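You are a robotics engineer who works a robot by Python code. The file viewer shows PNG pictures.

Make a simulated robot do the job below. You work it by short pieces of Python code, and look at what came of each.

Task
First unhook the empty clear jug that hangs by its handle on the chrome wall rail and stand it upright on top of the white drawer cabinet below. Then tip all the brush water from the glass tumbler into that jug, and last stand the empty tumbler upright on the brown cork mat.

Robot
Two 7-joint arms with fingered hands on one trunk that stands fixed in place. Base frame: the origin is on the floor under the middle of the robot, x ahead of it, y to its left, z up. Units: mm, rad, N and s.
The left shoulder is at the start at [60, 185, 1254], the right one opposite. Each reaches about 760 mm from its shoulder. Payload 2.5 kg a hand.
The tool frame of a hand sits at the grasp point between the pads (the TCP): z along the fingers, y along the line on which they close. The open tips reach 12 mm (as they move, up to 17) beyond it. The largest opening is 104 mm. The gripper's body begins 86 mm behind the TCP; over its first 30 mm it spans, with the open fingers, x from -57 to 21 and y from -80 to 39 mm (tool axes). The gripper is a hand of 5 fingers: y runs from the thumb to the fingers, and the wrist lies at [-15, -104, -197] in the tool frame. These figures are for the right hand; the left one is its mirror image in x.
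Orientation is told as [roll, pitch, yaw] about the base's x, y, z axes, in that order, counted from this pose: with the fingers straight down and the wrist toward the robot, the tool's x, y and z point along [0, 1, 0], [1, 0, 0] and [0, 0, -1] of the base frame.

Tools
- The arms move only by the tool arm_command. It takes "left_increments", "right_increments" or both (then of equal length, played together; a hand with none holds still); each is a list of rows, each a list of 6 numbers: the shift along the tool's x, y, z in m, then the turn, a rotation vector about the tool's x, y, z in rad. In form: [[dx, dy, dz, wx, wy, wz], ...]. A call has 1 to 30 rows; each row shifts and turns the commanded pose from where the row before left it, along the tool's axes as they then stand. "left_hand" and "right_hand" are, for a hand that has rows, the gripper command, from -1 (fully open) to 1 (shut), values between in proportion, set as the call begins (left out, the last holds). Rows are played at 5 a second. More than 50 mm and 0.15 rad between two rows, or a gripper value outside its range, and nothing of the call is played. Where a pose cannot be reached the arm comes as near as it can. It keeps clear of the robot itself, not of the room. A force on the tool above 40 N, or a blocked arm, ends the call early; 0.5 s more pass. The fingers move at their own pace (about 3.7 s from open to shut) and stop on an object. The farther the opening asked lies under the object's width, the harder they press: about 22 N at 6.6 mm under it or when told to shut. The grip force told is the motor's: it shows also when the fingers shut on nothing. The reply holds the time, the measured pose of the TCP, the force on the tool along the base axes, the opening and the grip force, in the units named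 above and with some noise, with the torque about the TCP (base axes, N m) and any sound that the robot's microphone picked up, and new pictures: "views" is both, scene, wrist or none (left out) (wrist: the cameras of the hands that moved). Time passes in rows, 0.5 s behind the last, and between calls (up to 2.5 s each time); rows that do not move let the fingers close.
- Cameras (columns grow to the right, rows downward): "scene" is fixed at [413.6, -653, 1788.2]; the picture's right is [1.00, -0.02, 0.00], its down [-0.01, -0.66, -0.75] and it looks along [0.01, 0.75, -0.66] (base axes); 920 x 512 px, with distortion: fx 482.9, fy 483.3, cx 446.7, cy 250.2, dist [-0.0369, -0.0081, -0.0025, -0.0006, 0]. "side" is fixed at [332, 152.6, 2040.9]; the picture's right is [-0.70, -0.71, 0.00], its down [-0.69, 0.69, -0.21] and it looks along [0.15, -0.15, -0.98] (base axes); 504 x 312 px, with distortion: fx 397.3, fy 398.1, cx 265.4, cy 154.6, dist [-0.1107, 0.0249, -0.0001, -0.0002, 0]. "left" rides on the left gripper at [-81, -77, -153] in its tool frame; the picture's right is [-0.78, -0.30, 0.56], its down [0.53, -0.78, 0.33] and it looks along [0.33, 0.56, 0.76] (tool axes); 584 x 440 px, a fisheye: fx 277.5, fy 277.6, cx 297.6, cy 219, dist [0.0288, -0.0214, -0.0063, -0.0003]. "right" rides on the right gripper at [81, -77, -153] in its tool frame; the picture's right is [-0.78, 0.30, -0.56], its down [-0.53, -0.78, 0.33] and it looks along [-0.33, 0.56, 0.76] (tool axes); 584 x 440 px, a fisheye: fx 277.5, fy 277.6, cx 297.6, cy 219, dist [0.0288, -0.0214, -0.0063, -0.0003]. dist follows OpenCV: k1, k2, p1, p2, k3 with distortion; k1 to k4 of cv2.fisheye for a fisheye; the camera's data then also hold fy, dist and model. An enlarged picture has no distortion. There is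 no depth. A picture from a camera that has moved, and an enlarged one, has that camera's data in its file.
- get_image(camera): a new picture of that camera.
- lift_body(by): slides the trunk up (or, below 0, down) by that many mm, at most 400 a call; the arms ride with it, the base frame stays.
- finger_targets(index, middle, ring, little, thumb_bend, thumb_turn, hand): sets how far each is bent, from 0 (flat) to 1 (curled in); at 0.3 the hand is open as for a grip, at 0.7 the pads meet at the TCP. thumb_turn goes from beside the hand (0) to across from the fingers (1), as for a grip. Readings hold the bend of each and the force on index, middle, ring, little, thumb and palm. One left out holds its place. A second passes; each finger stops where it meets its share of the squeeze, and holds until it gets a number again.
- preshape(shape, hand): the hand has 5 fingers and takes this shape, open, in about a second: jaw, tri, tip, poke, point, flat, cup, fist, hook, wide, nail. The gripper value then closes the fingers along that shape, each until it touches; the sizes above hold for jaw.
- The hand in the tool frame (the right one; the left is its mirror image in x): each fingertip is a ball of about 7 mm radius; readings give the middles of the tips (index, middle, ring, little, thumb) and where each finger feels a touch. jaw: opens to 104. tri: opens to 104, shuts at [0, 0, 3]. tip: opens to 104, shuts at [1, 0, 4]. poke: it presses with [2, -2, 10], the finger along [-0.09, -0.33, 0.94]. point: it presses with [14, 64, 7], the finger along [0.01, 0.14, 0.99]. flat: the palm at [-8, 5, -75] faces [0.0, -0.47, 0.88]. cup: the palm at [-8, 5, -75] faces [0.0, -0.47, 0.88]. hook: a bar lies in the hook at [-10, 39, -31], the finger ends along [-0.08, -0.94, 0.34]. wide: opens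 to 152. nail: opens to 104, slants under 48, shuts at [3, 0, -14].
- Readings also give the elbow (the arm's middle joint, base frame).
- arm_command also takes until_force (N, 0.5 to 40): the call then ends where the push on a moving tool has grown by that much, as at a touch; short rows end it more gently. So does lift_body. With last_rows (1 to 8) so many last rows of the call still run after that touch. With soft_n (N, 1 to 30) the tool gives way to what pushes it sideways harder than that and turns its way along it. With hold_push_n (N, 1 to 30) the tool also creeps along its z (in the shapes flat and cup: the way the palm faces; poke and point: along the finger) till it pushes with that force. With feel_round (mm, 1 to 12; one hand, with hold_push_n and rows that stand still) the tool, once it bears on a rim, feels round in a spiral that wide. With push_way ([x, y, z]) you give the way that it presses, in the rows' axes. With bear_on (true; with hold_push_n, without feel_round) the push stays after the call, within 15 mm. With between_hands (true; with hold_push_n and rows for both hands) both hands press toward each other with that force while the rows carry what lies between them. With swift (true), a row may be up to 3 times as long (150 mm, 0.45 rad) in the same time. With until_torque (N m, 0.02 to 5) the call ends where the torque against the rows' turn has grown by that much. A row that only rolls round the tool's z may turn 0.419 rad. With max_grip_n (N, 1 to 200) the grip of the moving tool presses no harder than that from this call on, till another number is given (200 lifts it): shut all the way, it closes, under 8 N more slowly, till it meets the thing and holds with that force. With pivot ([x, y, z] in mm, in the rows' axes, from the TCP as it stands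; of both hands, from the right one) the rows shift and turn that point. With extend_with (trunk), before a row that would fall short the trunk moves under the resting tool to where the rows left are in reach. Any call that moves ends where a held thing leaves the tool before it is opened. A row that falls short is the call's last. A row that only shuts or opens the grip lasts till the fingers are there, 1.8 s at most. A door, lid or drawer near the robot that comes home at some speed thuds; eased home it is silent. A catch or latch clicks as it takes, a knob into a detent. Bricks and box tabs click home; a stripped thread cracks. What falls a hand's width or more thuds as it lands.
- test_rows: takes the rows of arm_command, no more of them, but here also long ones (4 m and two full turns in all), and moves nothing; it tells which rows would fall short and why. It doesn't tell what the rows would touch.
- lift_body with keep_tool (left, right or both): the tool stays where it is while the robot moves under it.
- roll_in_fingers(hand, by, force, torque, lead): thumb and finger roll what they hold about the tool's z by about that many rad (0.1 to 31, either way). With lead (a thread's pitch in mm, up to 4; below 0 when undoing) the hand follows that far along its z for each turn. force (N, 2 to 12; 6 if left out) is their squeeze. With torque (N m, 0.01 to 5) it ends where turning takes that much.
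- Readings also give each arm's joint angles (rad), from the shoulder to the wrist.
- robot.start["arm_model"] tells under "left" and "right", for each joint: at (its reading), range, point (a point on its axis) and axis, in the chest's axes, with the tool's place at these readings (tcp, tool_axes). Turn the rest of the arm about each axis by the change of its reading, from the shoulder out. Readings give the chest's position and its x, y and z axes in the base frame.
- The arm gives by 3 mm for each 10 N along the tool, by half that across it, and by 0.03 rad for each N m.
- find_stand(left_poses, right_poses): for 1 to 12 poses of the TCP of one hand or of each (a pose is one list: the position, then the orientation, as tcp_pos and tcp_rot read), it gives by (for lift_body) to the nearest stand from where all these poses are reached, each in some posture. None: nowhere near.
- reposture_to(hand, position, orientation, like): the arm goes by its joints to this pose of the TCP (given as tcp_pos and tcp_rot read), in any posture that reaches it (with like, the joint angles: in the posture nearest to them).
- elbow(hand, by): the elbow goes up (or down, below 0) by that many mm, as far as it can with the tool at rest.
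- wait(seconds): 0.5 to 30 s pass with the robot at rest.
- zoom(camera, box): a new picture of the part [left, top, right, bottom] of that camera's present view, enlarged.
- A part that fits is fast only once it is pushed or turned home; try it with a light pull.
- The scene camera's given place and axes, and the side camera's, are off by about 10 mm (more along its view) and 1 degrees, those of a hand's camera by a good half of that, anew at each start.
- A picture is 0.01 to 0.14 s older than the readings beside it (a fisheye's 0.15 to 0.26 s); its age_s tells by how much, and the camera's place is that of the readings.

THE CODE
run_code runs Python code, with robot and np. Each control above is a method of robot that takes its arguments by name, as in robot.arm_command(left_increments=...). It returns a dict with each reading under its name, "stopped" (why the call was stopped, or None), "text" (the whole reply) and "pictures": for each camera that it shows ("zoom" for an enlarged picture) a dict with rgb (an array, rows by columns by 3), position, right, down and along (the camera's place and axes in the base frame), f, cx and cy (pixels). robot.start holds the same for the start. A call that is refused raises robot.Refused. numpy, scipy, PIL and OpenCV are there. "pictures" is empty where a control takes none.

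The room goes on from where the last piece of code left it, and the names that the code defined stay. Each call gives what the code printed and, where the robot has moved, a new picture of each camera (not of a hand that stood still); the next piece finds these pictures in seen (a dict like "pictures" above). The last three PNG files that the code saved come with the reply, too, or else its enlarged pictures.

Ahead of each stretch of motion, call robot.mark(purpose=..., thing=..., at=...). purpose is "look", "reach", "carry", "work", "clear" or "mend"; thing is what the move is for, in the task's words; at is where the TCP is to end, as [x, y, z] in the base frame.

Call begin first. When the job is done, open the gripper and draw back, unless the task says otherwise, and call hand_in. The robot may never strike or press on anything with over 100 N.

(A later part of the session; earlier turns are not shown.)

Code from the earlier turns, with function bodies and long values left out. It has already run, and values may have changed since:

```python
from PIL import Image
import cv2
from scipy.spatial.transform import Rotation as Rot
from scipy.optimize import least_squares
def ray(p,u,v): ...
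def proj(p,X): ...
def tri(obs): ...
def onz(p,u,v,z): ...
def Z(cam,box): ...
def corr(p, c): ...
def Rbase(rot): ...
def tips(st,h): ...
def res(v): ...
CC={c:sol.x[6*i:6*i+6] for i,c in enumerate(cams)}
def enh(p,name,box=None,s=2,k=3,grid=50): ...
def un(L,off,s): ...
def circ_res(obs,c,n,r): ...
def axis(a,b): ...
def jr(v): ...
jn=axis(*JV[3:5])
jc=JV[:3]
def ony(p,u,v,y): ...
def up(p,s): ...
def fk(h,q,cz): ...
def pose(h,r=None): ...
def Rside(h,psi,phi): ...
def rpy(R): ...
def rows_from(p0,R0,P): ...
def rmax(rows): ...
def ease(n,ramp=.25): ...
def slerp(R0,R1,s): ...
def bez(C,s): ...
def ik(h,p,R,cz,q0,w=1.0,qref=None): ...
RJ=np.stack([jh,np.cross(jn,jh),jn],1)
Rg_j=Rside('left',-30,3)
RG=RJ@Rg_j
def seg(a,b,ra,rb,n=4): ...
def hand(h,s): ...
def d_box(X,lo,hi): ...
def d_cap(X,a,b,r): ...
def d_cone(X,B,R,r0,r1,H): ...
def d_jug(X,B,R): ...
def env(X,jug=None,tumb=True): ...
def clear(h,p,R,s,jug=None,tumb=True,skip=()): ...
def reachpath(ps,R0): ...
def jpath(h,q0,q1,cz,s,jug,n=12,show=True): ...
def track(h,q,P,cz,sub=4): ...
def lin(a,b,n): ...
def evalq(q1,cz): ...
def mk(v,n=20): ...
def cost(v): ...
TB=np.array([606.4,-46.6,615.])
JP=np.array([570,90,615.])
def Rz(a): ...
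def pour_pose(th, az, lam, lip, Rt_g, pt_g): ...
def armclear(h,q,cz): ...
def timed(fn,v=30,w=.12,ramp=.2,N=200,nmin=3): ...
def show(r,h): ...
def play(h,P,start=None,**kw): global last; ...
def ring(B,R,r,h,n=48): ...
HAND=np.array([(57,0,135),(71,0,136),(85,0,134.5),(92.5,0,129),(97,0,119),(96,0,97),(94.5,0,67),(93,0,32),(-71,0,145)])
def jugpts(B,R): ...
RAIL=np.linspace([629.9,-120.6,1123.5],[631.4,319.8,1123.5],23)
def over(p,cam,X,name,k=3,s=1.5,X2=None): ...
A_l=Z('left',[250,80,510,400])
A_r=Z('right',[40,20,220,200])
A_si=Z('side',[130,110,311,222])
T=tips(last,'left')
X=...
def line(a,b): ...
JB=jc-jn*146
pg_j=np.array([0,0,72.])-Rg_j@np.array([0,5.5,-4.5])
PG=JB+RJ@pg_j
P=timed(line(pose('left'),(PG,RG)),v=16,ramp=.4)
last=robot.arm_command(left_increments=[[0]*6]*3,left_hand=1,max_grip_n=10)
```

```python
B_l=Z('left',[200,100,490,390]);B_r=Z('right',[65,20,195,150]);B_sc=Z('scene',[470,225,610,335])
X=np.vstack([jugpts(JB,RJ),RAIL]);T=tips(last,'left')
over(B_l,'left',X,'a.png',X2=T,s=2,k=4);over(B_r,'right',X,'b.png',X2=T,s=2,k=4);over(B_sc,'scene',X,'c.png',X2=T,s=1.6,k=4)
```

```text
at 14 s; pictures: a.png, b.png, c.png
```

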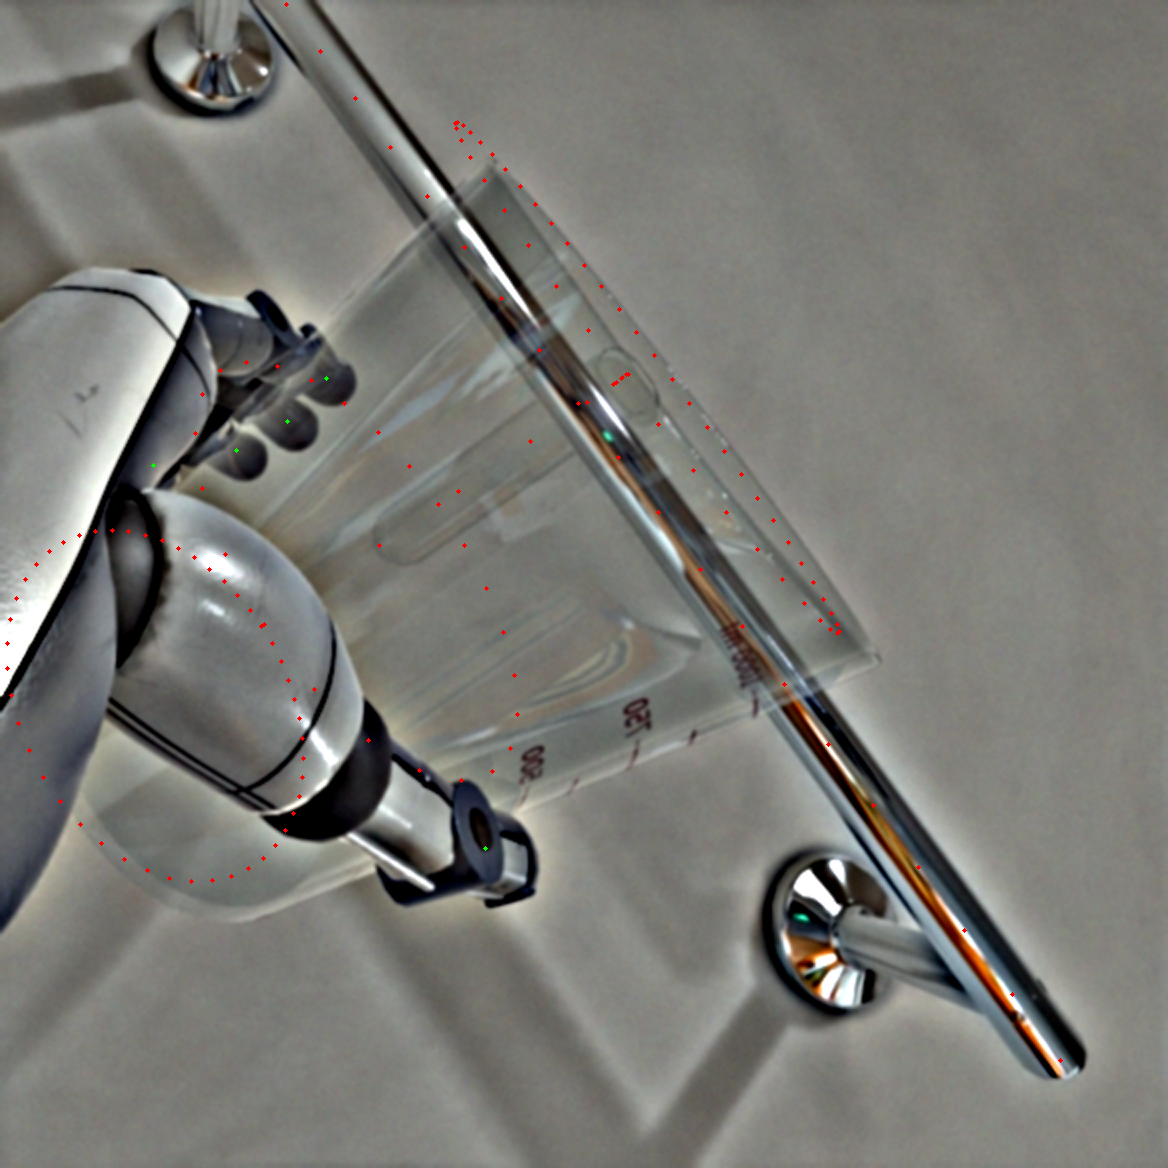

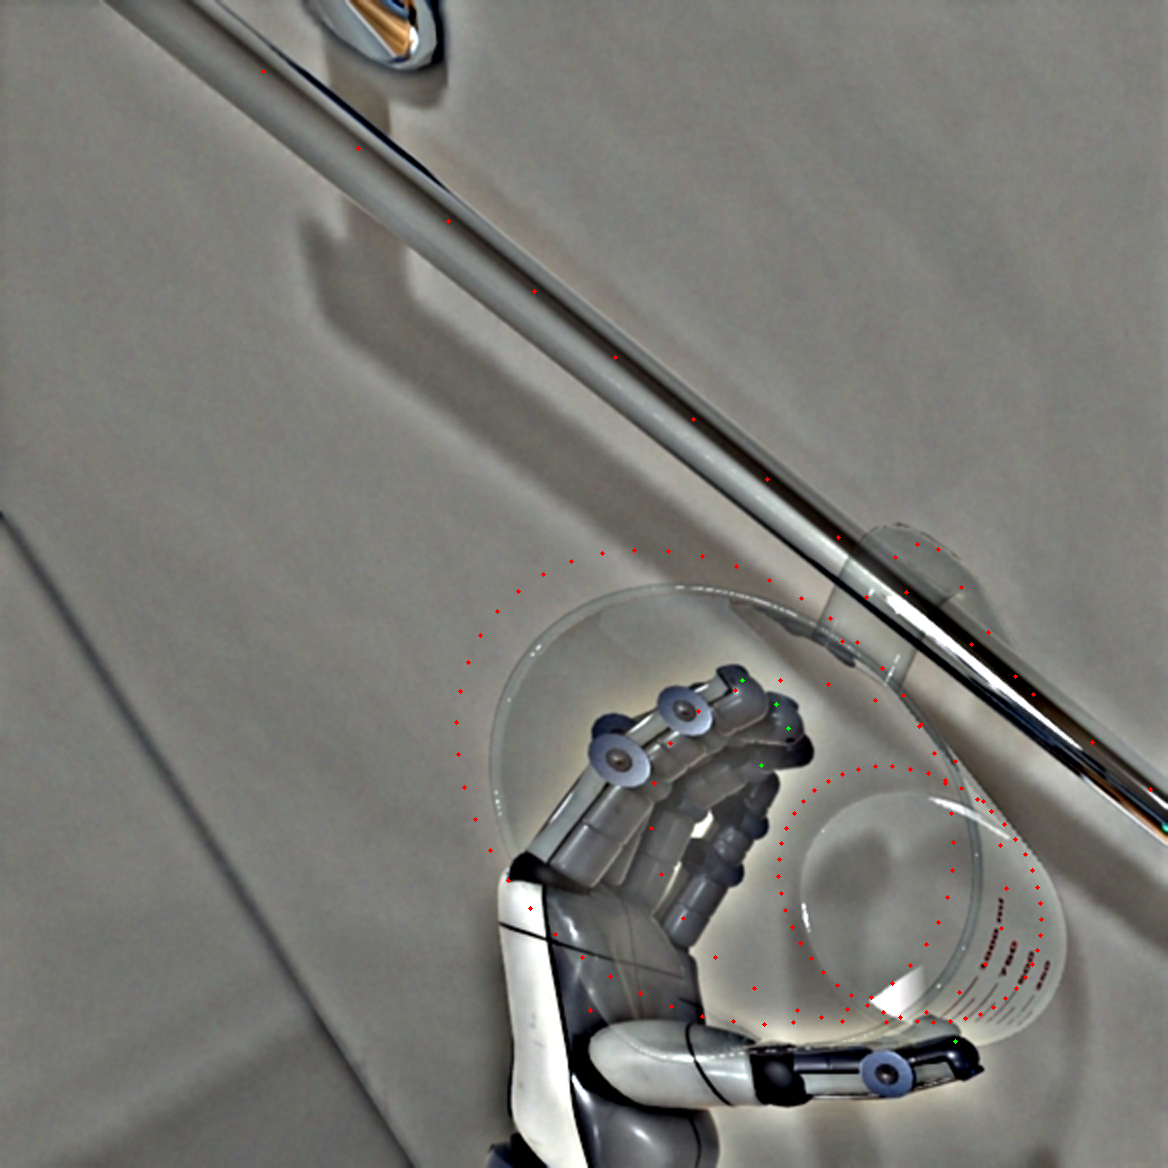

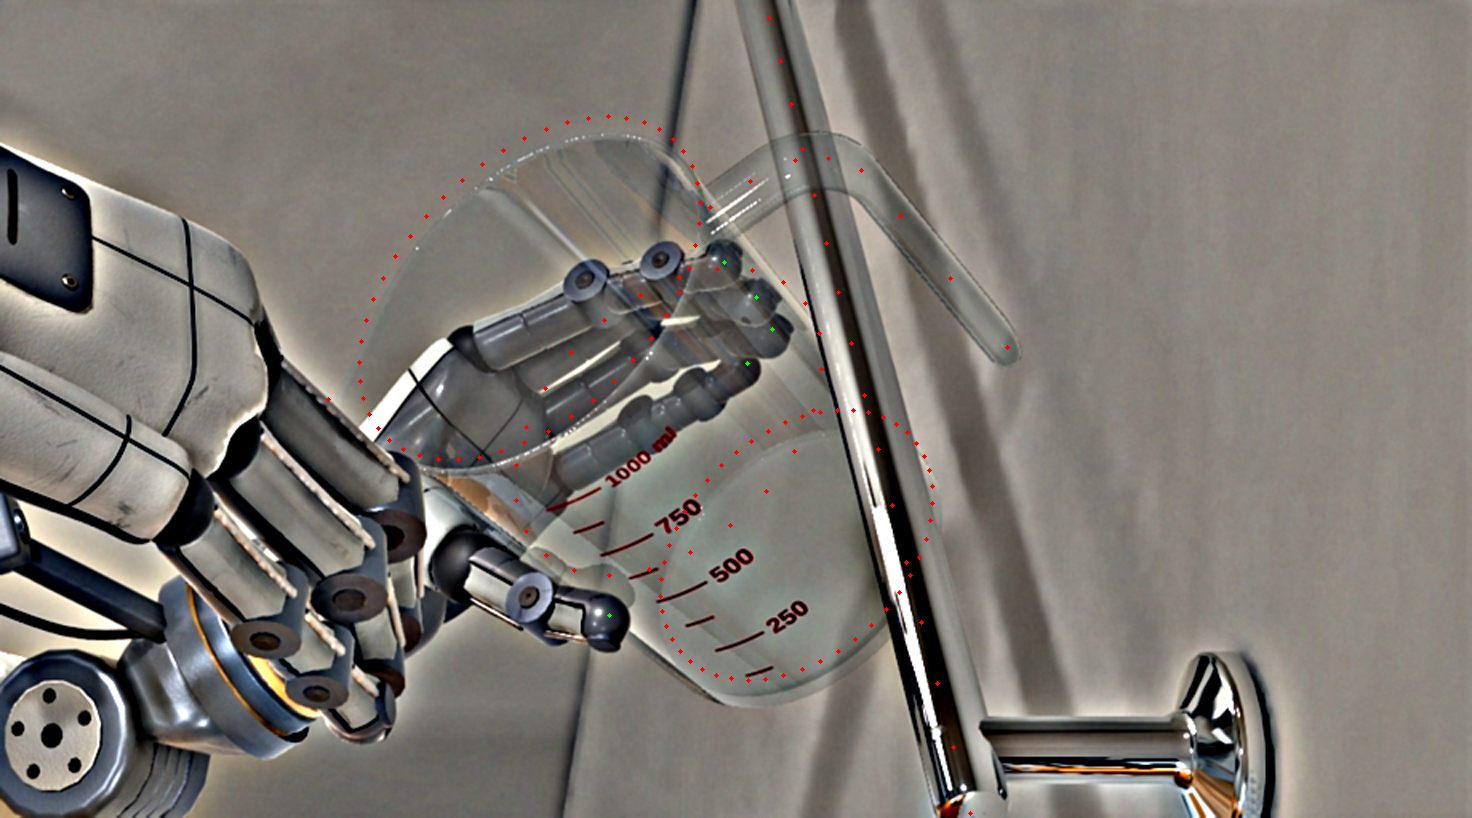

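```python
def fitjug(rim,bot,hp,B0,R0j):
    def f(v):
        R=Rot.from_rotvec(v[3:]).as_matrix()@R0j;B=B0+v[:3];n=R[:,2]
        r=circ_res(rim,B+n*145,n,59.4)+circ_res(bot,B+n*2,n,48.4)
        for p,(u,w),x in hp:
            o,d=ray(p,u,w);r+=list(np.cross(B+R@np.array(x)-o,d))
        return np.array(r)
    s=least_squares(f,np.zeros(6),x_scale=[1,1,1,.01,.01,.01]);v=s.x;print('fit',v,np.std(s.fun))
    return B0+v[:3],Rot.from_rotvec(v[3:]).as_matrix()@R0j
Br,Bsc,Bl=corr(B_r,CC['right']),corr(B_sc,CC['scene']),corr(B_l,CC['left'])
rim=[(Br,un([(490,780),(502,700),(540,642),(605,598),(690,584),(770,600),(850,645),(920,720),(968,800),(983,880),(968,950),(935,1010)],(0,0),2)),(Bsc,un([(417,248),(448,212),(520,162),(605,135),(660,145),(697,200),(690,275),(650,355),(590,410),(530,450),(470,470)],(0,0),1.6))]
bot=[(Br,un([(800,890),(822,830),(870,798),(935,795),(1005,830),(1050,885),(1066,950),(1045,1015)],(0,0),2)),(Bsc,un([(665,580),(700,510),(760,452),(820,430),(940,530),(885,635),(820,690),(760,705)],(0,0),1.6))]
JB2,RJ2=fitjug(rim,bot,[(Bsc,un([(1006,348)],(0,0),1.6)[0],(93,0,32)),(Bl,un([(395,545)],(0,0),2)[0],(93,0,32))],JB,RJ)
print(JB2,RJ2,'rail in jug',RJ2.T@(np.array([630.7,98.5,1123.5])-JB2))
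pg,Rg=pose('left');HB=Rg.T@(JB2-pg);HR=Rg.T@RJ2;print('centre in tool',HB+HR@[0,0,72])
def tool_from_jug(C,R):
    Rt=R@HR.T;return C-R@[0,0,72]-Rt@HB,Rt
from scipy.interpolate import CubicSpline,PchipInterpolator
C0=JB2+RJ2@[0,0,72];n2=RJ2[:,2].copy();n2[1]=0;n2/=np.linalg.norm(n2);h2=np.cross([0,1,0],n2)
rs=PchipInterpolator([0,8,25,60,112],[0,1,5.5,8.5,10])
unh=lambda s:tool_from_jug(C0+n2*112*s+h2*rs(112*s),RJ2)
def railgap(C,R):
    Y=(np.linspace([630.4,30,1123.5],[631,170,1123.5],141)-(C-R@[0,0,72]))@R
    b=d_cone(Y,np.zeros(3),np.eye(3),48.4,59.4,145).min()-8
    Y2=Y.copy();Y2[:,1]-=np.clip(Y2[:,1],-7,7)
    return round(b,1),round(min(d_cap(Y2,a,c,5.5).min() for a,c in zip(HAND[:7],HAND[1:8]))-8,1),round(701-(C-R@[0,0,72]+HAND@R.T)[:,0].max()-5.5,1)
for s in np.linspace(0,1,15):print(round(s*112),railgap(C0+n2*112*s+h2*rs(112*s),RJ2),clear('left',*unh(s),0)[0])
```

```text
fit [ -2.891 -12.496   1.987  -0.072  -0.001   0.063] 1.655774918970797
[643.636  85.687 982.473] [[ 0.754 -0.062 -0.654]
 [ 0.095  0.995  0.015]
 [ 0.65  -0.073  0.756]] rail in jug [ 83.128   3.191 115.325]
centre in tool [-5.601 -5.073  2.399]
0 (np.float64(17.3), np.float64(-0.2), np.float64(2.7)) ('rail', (50.5, 'index'))
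8 (np.float64(16.9), np.float64(0.4), np.float64(7.1)) ('rail', (44.8, 'index'))
16 (np.float64(15.3), np.float64(2.2), np.float64(10.8)) ('rail', (38.7, 'index'))
24 (np.float64(13.8), np.float64(4.0), np.float64(14.3)) ('rail', (33.1, 'index'))
32 (np.float64(13.3), np.float64(4.6), np.float64(18.8)) ('rail', (29.6, 'index'))
40 (np.float64(13.1), np.float64(5.0), np.float64(23.4)) ('rail', (27.5, 'index'))
48 (np.float64(13.1), np.float64(5.3), np.float64(28.1)) ('rail', (27.0, 'index'))
56 (np.float64(13.2), np.float64(5.4), np.float64(33.0)) ('rail', (26.3, 'middle'))
64 (np.float64(13.4), np.float64(5.5), np.float64(38.0)) ('rail', (26.0, 'middle'))
72 (np.float64(13.7), np.float64(5.4), np.float64(42.9)) ('rail', (27.1, 'middle'))
80 (np.float64(14.0), np.float64(5.4), np.float64(47.9)) ('rail', (29.0, 'ring'))
88 (np.float64(14.3), np.float64(6.1), np.float64(53.0)) ('rail', (30.0, 'ring'))
96 (np.float64(14.7), np.float64(9.5), np.float64(58.0)) ('rail', (32.4, 'ring'))
104 (np.float64(15.2), np.float64(14.8), np.float64(63.2)) ('rail', (36.0, 'ring'))
112 (np.float64(15.8), np.float64(21.1), np.float64(68.4)) ('rail', (40.6, 'ring'))
at 14 s; pictures: none, as the robot has not moved
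```

```python
rs=PchipInterpolator([0,8,25,60,115],[0,1.5,7,11.5,13])
unh=lambda s:tool_from_jug(C0+n2*115*s+h2*rs(115*s),RJ2)
ppl,Rpl=tool_from_jug(JP+[0,0,72],np.eye(3));print(ppl)
robot.mark(purpose='carry',thing='clear jug',at=[round(x) for x in ppl])
play('left',timed(unh,v=10,ramp=.15),until_force=5,max_grip_n=13,left_hand=1)
B_l2=Z('left',[200,100,490,390]);B_r=Z('right',[20,20,190,190]);B_sc=Z('scene',[440,185,600,315])
def jug_now():
    p,R=pose('left');return p+R@HB,R@HR
X=np.vstack([jugpts(*jug_now()),RAIL]);T=tips(last,'left')
over(B_l2,'left',X,'a.png',X2=T,s=2,k=4);over(B_r,'right',X,'b.png',X2=T,s=1.5,k=4);over(B_sc,'scene',X,'c.png',X2=T,s=1.6,k=4)
```

```text
[570.747  95.745 681.587]
stopped: None t 18.6 chest [-1.0, -0.3, 1053.3]
left_tcp_pos: [535.2, 92.7, 1128.9]
left_tcp_rot: [-2.157, -0.327, 1.153]
left_contact_force: [-0.2, 0.4, -1.5]
left_moment: [0.04, 0.03, 0.01]
left_width: 99.0
left_finger_force: 12.8
left_shape: wide
left_bend: [0.29, 0.3, 0.32, 0.3, 0.35, 0.97]
left_finger forces: [7.2, 5.7, 4.2, 0.0, 17.5, 0.1]
left_fingertips: [[-6.1, 62.2, 1.2], [10.9, 59.0, 4.1], [27.4, 57.6, -0.2], [43.3, 57.9, -21.4], [-1.2, -60.0, 1.1]]
left_touch: [[-7.4, 55.1, -8.8], [10.4, 53.8, 4.3], [27.6, 53.9, -0.2], -, [-2.3, -49.3, -20.8]]
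left_joint angles: [0.496, 0.22, -0.497, 1.965, 1.859, 0.679, -0.246]
left_elbow: [202.1, 236.5, 831.0]
left joints allow a turn about the tool's z of: [3.84, -0.873]
err [0.282 0.2   0.505] [-0.001  0.003  0.001]
at 19 s; pictures: scene, left, side, a.png, b.png, c.png
```

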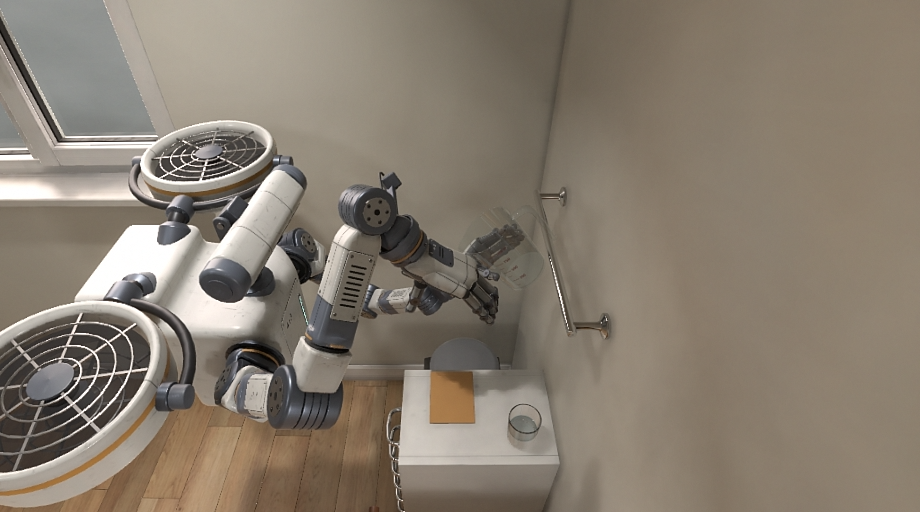

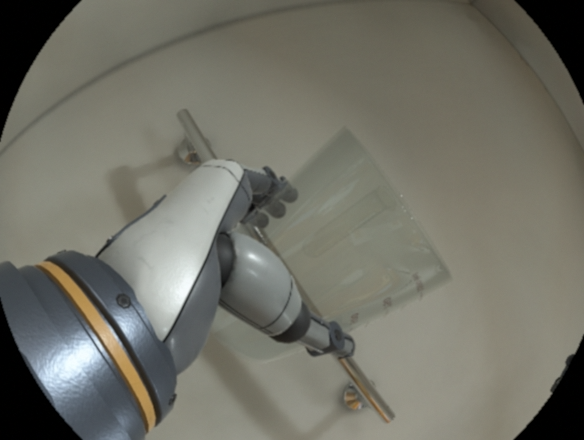

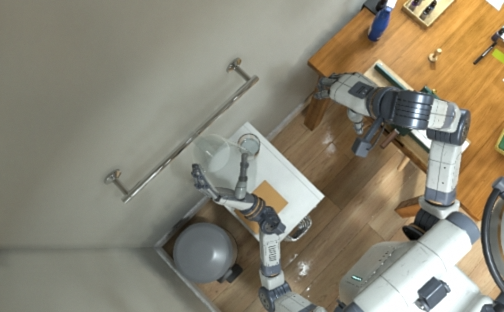

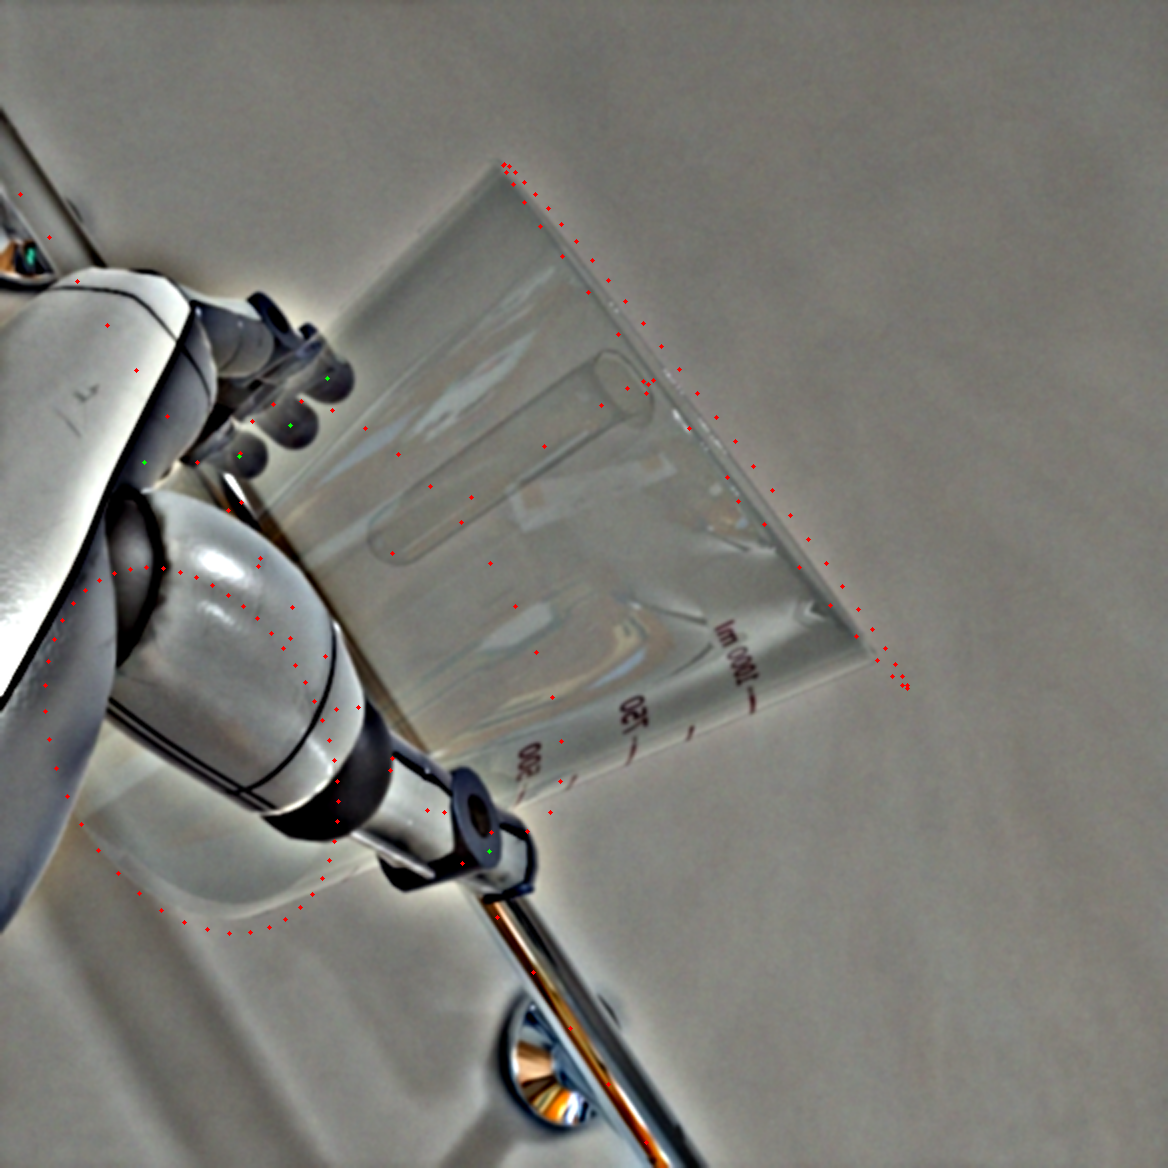

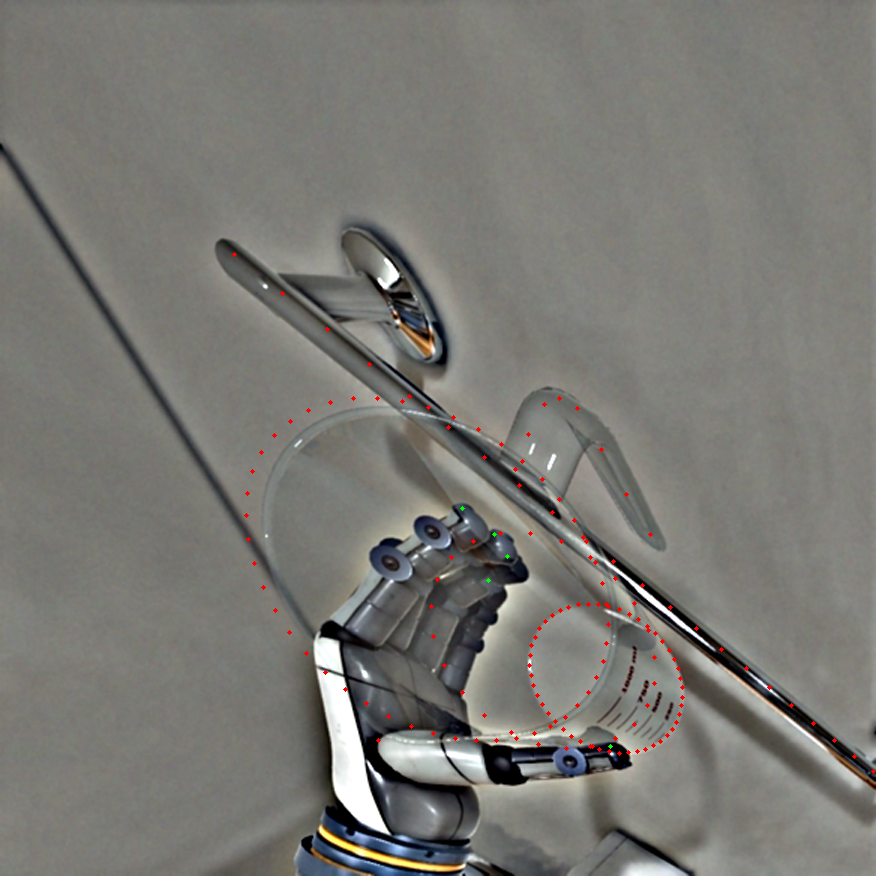

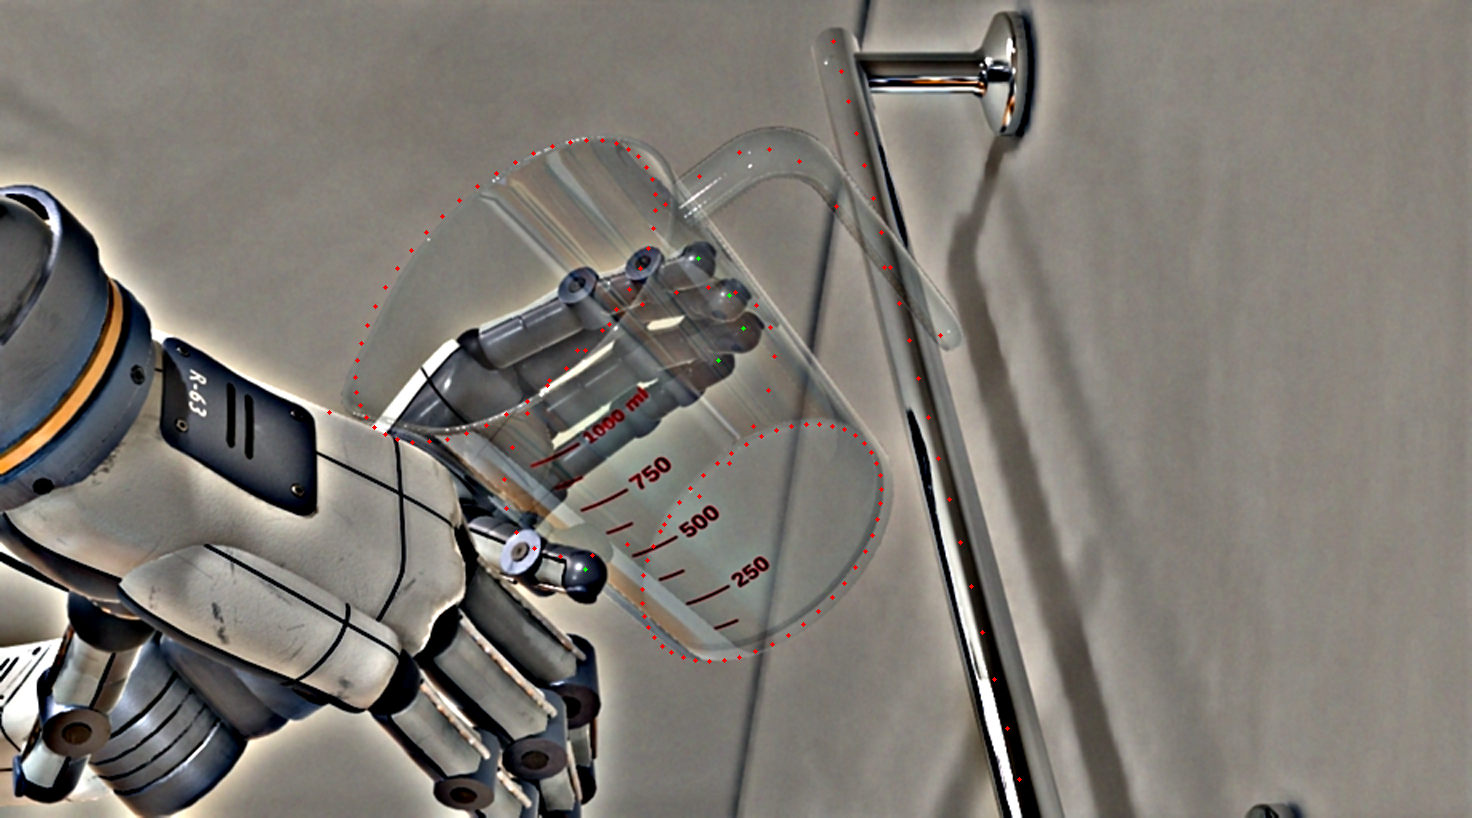

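```python
Bn,Rn=jug_now();C1=Bn+Rn@[0,0,72];Ce=JP+[0,0,72+22]
sm=lambda t:(lambda t:t*t*(3-2*t))(np.clip(t,0,1))
def carryJ(s):return bez([C1,[455,90,1150],[470,92,990],[570,90,900],Ce],s),slerp(Rn,np.eye(3),sm((s-.12)/.75))
P=timed(lambda s:tool_from_jug(*carryJ(s)),v=30,w=.1,ramp=.25)
Q=track('left',np.array(last['left_joint angles']),P,1053.3)
for s in np.linspace(0,1,15):print(carryJ(s)[0].round(),railgap(*carryJ(s)),clear('left',*tool_from_jug(*carryJ(s)),0)[0])
print(Q[::3].round(2),Q[-1].round(2),armclear('left',Q[-1],1053))
print(clear('left',ppl,Rpl,0)[:3],clear('left',ppl,Rpl,1)[:3])
rows=rows_from(*pose('left'),P+[(ppl,Rpl)]);print(rmax(rows),robot.test_rows(left_increments=rows)['text'])
```

```text
[ 531.   87. 1133.] (np.float64(12.6), np.float64(25.5), np.float64(67.7)) ('rail', (40.1, 'ring'))
[ 512.   88. 1133.] (np.float64(29.2), np.float64(31.2), np.float64(86.7)) ('rail', (59.1, 'ring'))
[ 499.   89. 1124.] (np.float64(45.4), np.float64(32.9), np.float64(100.3)) ('rail', (72.9, 'ring'))
[ 490.   89. 1108.] (np.float64(62.7), np.float64(30.5), np.float64(107.7)) ('rail', (84.0, 'ring'))
[ 487.   90. 1086.] (np.float64(80.7), np.float64(33.7), np.float64(109.7)) ('rail', (95.5, 'ring'))
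[ 488.   90. 1060.] (np.float64(94.4), np.float64(47.1), np.float64(107.2)) ('rail', (105.7, 'middle'))
[ 493.   90. 1031.] (np.float64(100.5), np.float64(54.4), np.float64(101.3)) ('rail', (116.7, 'index'))
[501.  91. 999.] (np.float64(96.7), np.float64(58.2), np.float64(93.2)) ('rail', (132.9, 'index'))
[512.  91. 965.] (np.float64(99.7), np.float64(77.7), np.float64(83.5)) ('wall', (140.6, 'ring'))
[524.  91. 929.] (np.float64(119.7), np.float64(110.3), np.float64(73.2)) ('wall', (129.3, 'middle'))
[537.  90. 891.] (np.float64(152.2), np.float64(150.5), np.float64(62.5)) ('wall', (116.9, 'middle'))
[549.  90. 851.] (np.float64(191.7), np.float64(193.8), np.float64(50.3)) ('wall', (105.1, 'middle'))
[560.  90. 808.] (np.float64(235.1), np.float64(238.4), np.float64(38.7)) ('wall', (94.9, 'middle'))
[567.  90. 761.] (np.float64(281.8), np.float64(285.4), np.float64(31.3)) ('tumb', (83.1, 'thumb'))
[570.  90. 709.] (np.float64(333.5), np.float64(337.2), np.float64(28.5)) ('mat', (31.5, 'palm'))
[[ 0.49  0.22 -0.5   1.99  1.87  0.69 -0.27]
 [ 0.32  0.27 -0.52  2.15  1.85  0.73 -0.29]
 [ 0.19  0.33 -0.53  2.19  1.99  0.76 -0.38]
 [ 0.15  0.38 -0.54  2.15  2.16  0.79 -0.44]
 [ 0.15  0.39 -0.56  2.02  2.27  0.77 -0.45]
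 [ 0.15  0.34 -0.56  1.77  2.18  0.64 -0.31]
 [ 0.17  0.25 -0.57  1.39  1.69  0.53  0.2 ]
 [ 0.23  0.24 -0.65  1.2   1.5   0.59  0.47]] [ 0.23  0.24 -0.65  1.2   1.5   0.59  0.47] ('mat', 40)
[('mat', (9.5, 'palm')), ('cab', (14.3, 'palm')), ('tumb', (69.2, 'thumb'))] [('mat', (9.5, 'palm')), ('cab', (14.3, 'palm')), ('tumb', (80.0, 'thumb'))]
(23, np.float64(29.6), np.float64(0.068)) every row is in reach
left fingertips at the last pose, as now bent (base frame): [[607.0, 146.0, 688.0], [607.0, 142.0, 671.0], [602.0, 144.0, 654.0], [585.0, 157.0, 640.0], [536.0, 47.0, 681.0]]
at 19 s; pictures: scene, side
```

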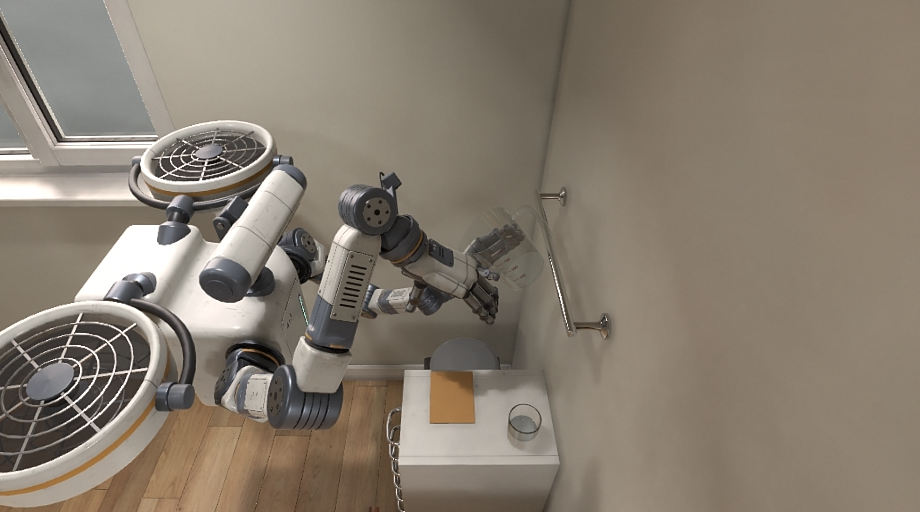

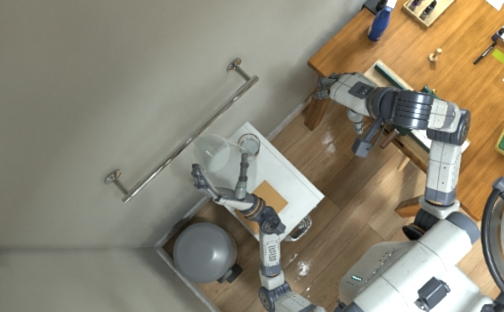

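```python
play('left',P)
D_l=Z('left',[200,100,490,390]);D_si=Z('side',[170,125,299,205]);D_sc=Z('scene',[430,335,590,425])
CAB=np.array([[694.3,159.2,614.8],[694.7,-119.2,614.8],[295.3,-118.6,614.8],[295.2,160.5,614.8],[489.2,149.7,620.3],[488.9,-9.3,620.3],[370.6,-8.7,620.3],[370.6,149.9,620.3]])
X=np.vstack([jugpts(*jug_now()),CAB,ring(TB,np.eye(3),40,92.4)]);T=tips(last,'left')
over(D_l,'left',X,'a.png',X2=T,s=2,k=4);over(D_si,'side',X,'b.png',X2=T,s=2.5,k=4);over(D_sc,'scene',X,'c.png',X2=T,s=1.6,k=4)
```

```text
stopped: None t 23.3 chest [-0.9, -0.3, 1053.3]
left_tcp_pos: [569.9, 96.6, 704.1]
left_tcp_rot: [-1.506, -0.001, 0.953]
left_contact_force: [-0.1, 0.1, -0.7]
left_moment: [-0.02, -0.03, 0.0]
left_width: 99.0
left_finger_force: 13.3
left_shape: wide
left_bend: [0.29, 0.3, 0.32, 0.3, 0.35, 0.97]
left_finger forces: [7.2, 5.9, 4.4, 0.0, 17.2, 0.0]
left_fingertips: [[-6.1, 62.2, 1.2], [10.9, 59.0, 4.1], [27.4, 57.6, -0.2], [43.3, 57.9, -21.4], [-1.2, -60.0, 1.1]]
left_touch: [[-7.2, 54.7, -8.7], [10.8, 53.8, 3.8], [27.0, 52.2, -0.4], -, [-1.5, -48.4, -20.1]]
left_joint angles: [0.211, 0.232, -0.625, 1.206, 1.487, 0.572, 0.466]
left_elbow: [126.1, 236.7, 799.7]
left joints allow a turn about the tool's z of: [0.873, -0.698]
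err [-0.847  0.855  0.513] [-0.002  0.007  0.003]
at 23 s; pictures: scene, left, side, a.png, b.png, c.png
```

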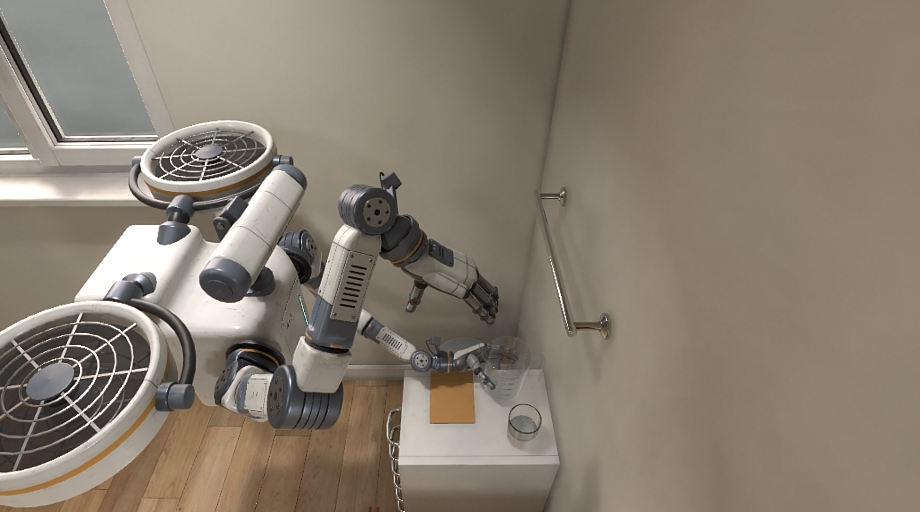

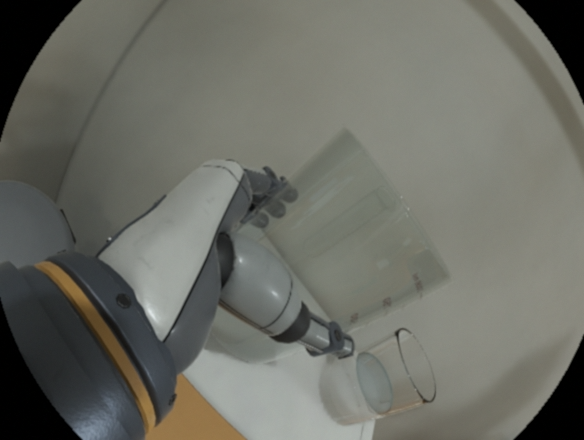

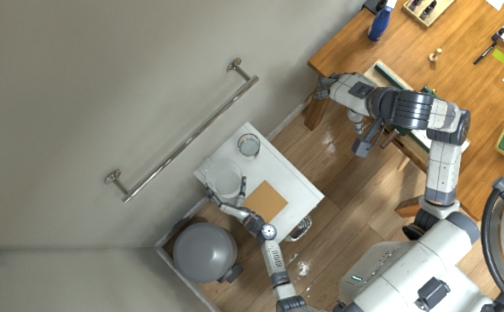

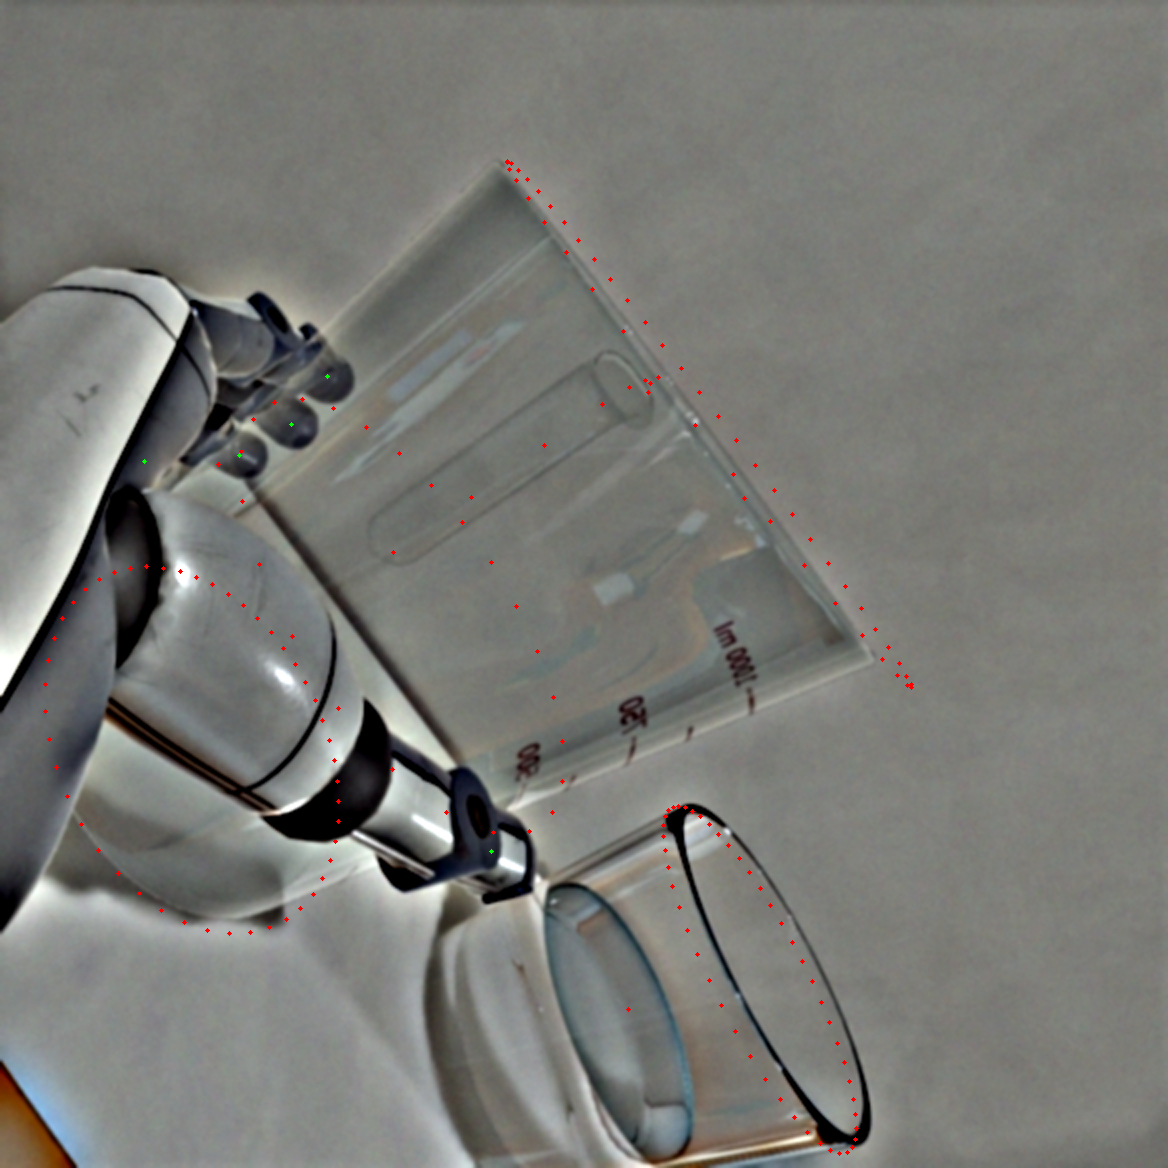

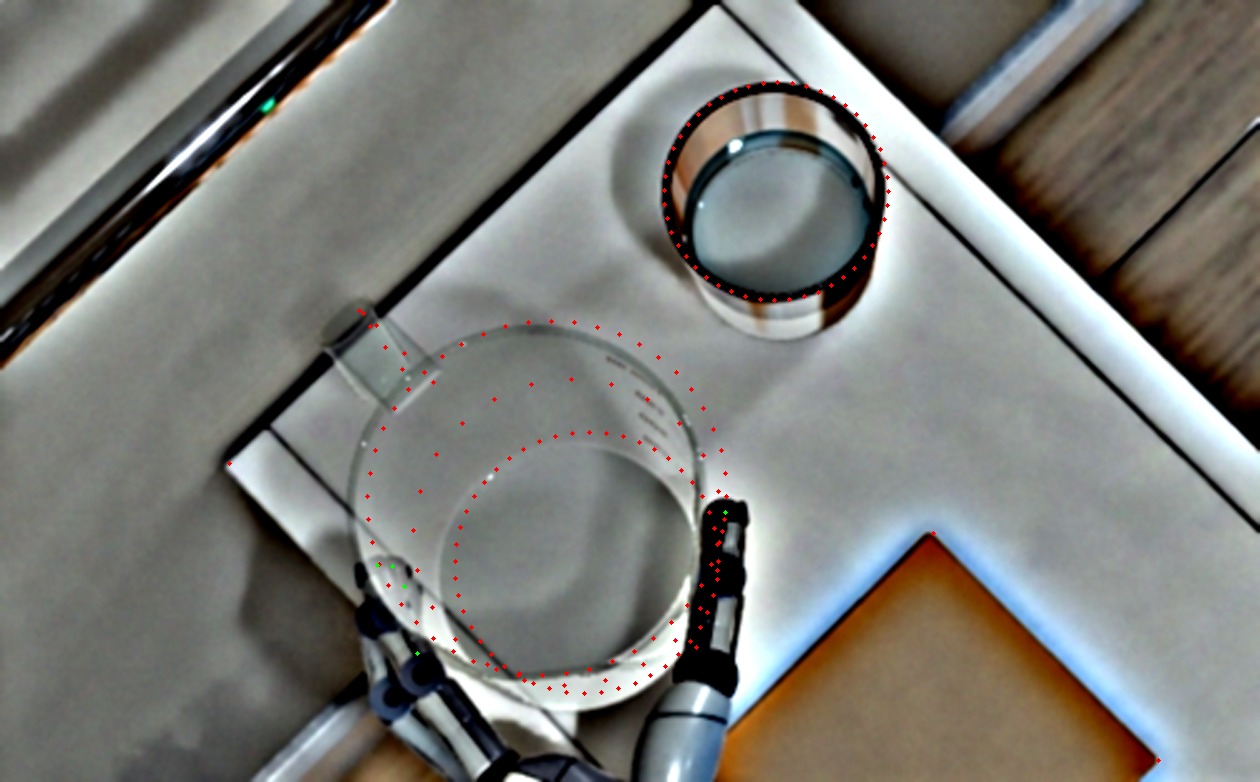

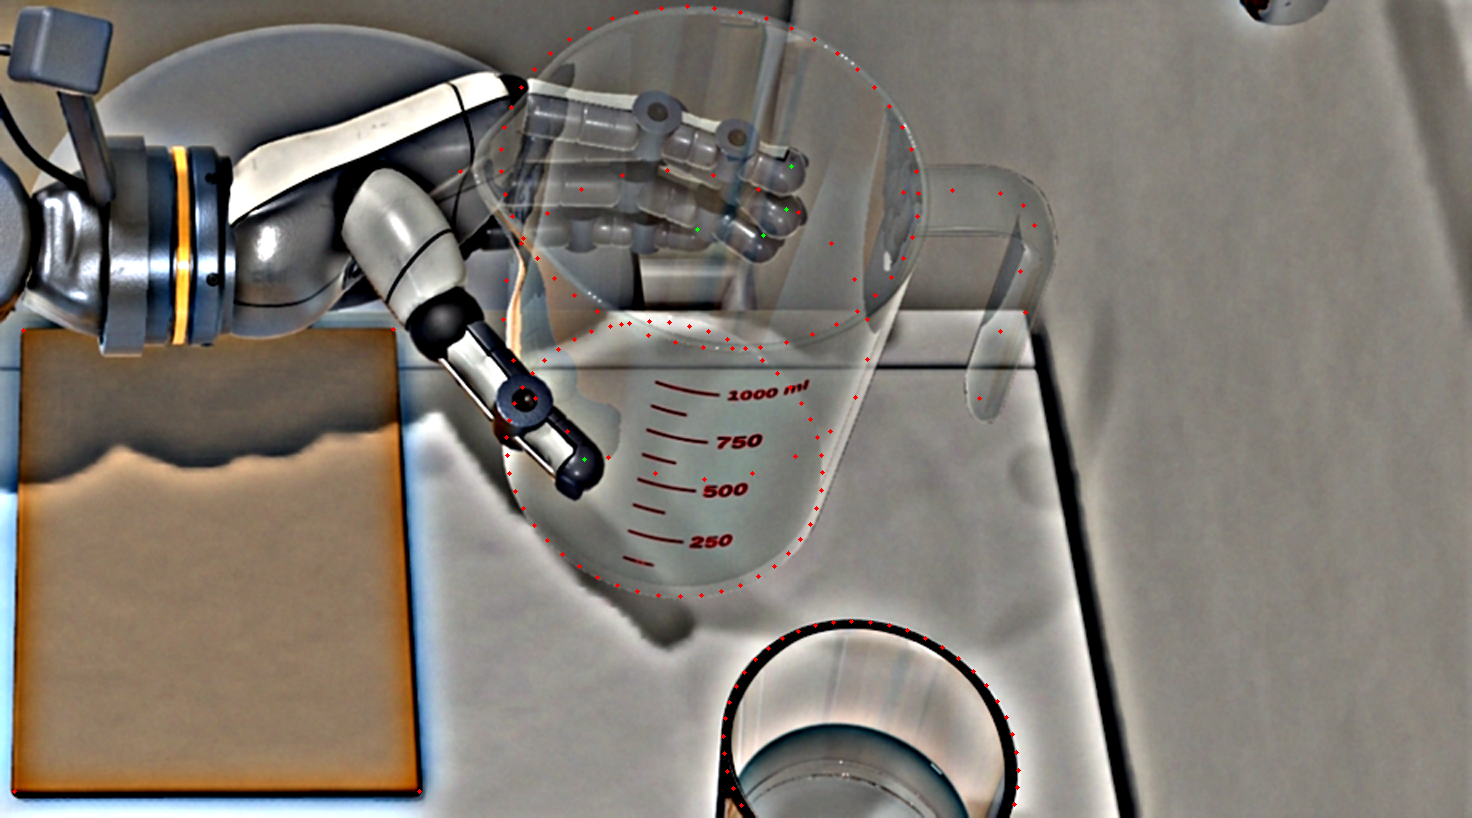

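```python
p,R=pose('left');R1=Rot.from_rotvec([.012,-.008,0]).as_matrix()@R
P=[(p+[0,-1.5,-4],slerp(R,R1,.4)),(p+[0,-3,-8],slerp(R,R1,.8))]+[(p+[0,-3.5,-z],R1) for z in np.arange(11,31,1.5)]
play('left',P,until_force=2.5)
print(jug_now())
D_sc=Z('scene',[430,335,590,425]);D_l=Z('left',[150,240,350,440])
```

```text
stopped: stopped in row 9 (left hand): the force on the tool changed by as much as was asked; the commanded pose now lies on the row's line, as far along as the tool got t 25.5 chest [-1.0, -0.3, 1053.3]
left_tcp_pos: [570.2, 93.2, 689.0]
left_tcp_rot: [-1.508, -0.019, 0.954]
left_contact_force: [-0.5, 0.4, 0.0]
left_moment: [-0.04, -0.03, 0.0]
left_width: 99.0
left_finger_force: 12.9
left_shape: wide
left_bend: [0.29, 0.3, 0.32, 0.3, 0.35, 0.96]
left_finger forces: [7.7, 5.5, 4.0, 0.1, 16.6, 0.1]
left_fingertips: [[-6.1, 62.2, 1.2], [10.9, 59.0, 4.1], [26.4, 56.4, 1.2], [43.3, 57.9, -21.4], [-0.5, -59.9, 1.5]]
left_touch: [[-7.1, 55.6, -8.9], [10.1, 54.1, 3.7], [26.8, 52.9, 0.3], -, [-3.8, -48.8, -21.1]]
left_joint angles: [0.25, 0.213, -0.679, 1.093, 1.401, 0.627, 0.581]
left_elbow: [141.0, 231.6, 798.6]
left joints allow a turn about the tool's z of: [0.698, -0.349]
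stopped in row 9 (left hand): the force on the tool changed by as much as was asked; the commanded pose now lies on the row's line, as far along as the tool got
err [ 0.3  0.1 15.4] [ 0.002 -0.004  0.001]
(array([569.816,  88.226, 622.348]), array([[ 1.   , -0.004, -0.005],
       [ 0.004,  1.   , -0.012],
       [ 0.005,  0.012,  1.   ]]))
at 26 s; pictures: scene, left, side, 076_zoom.png, 077_zoom.png
```

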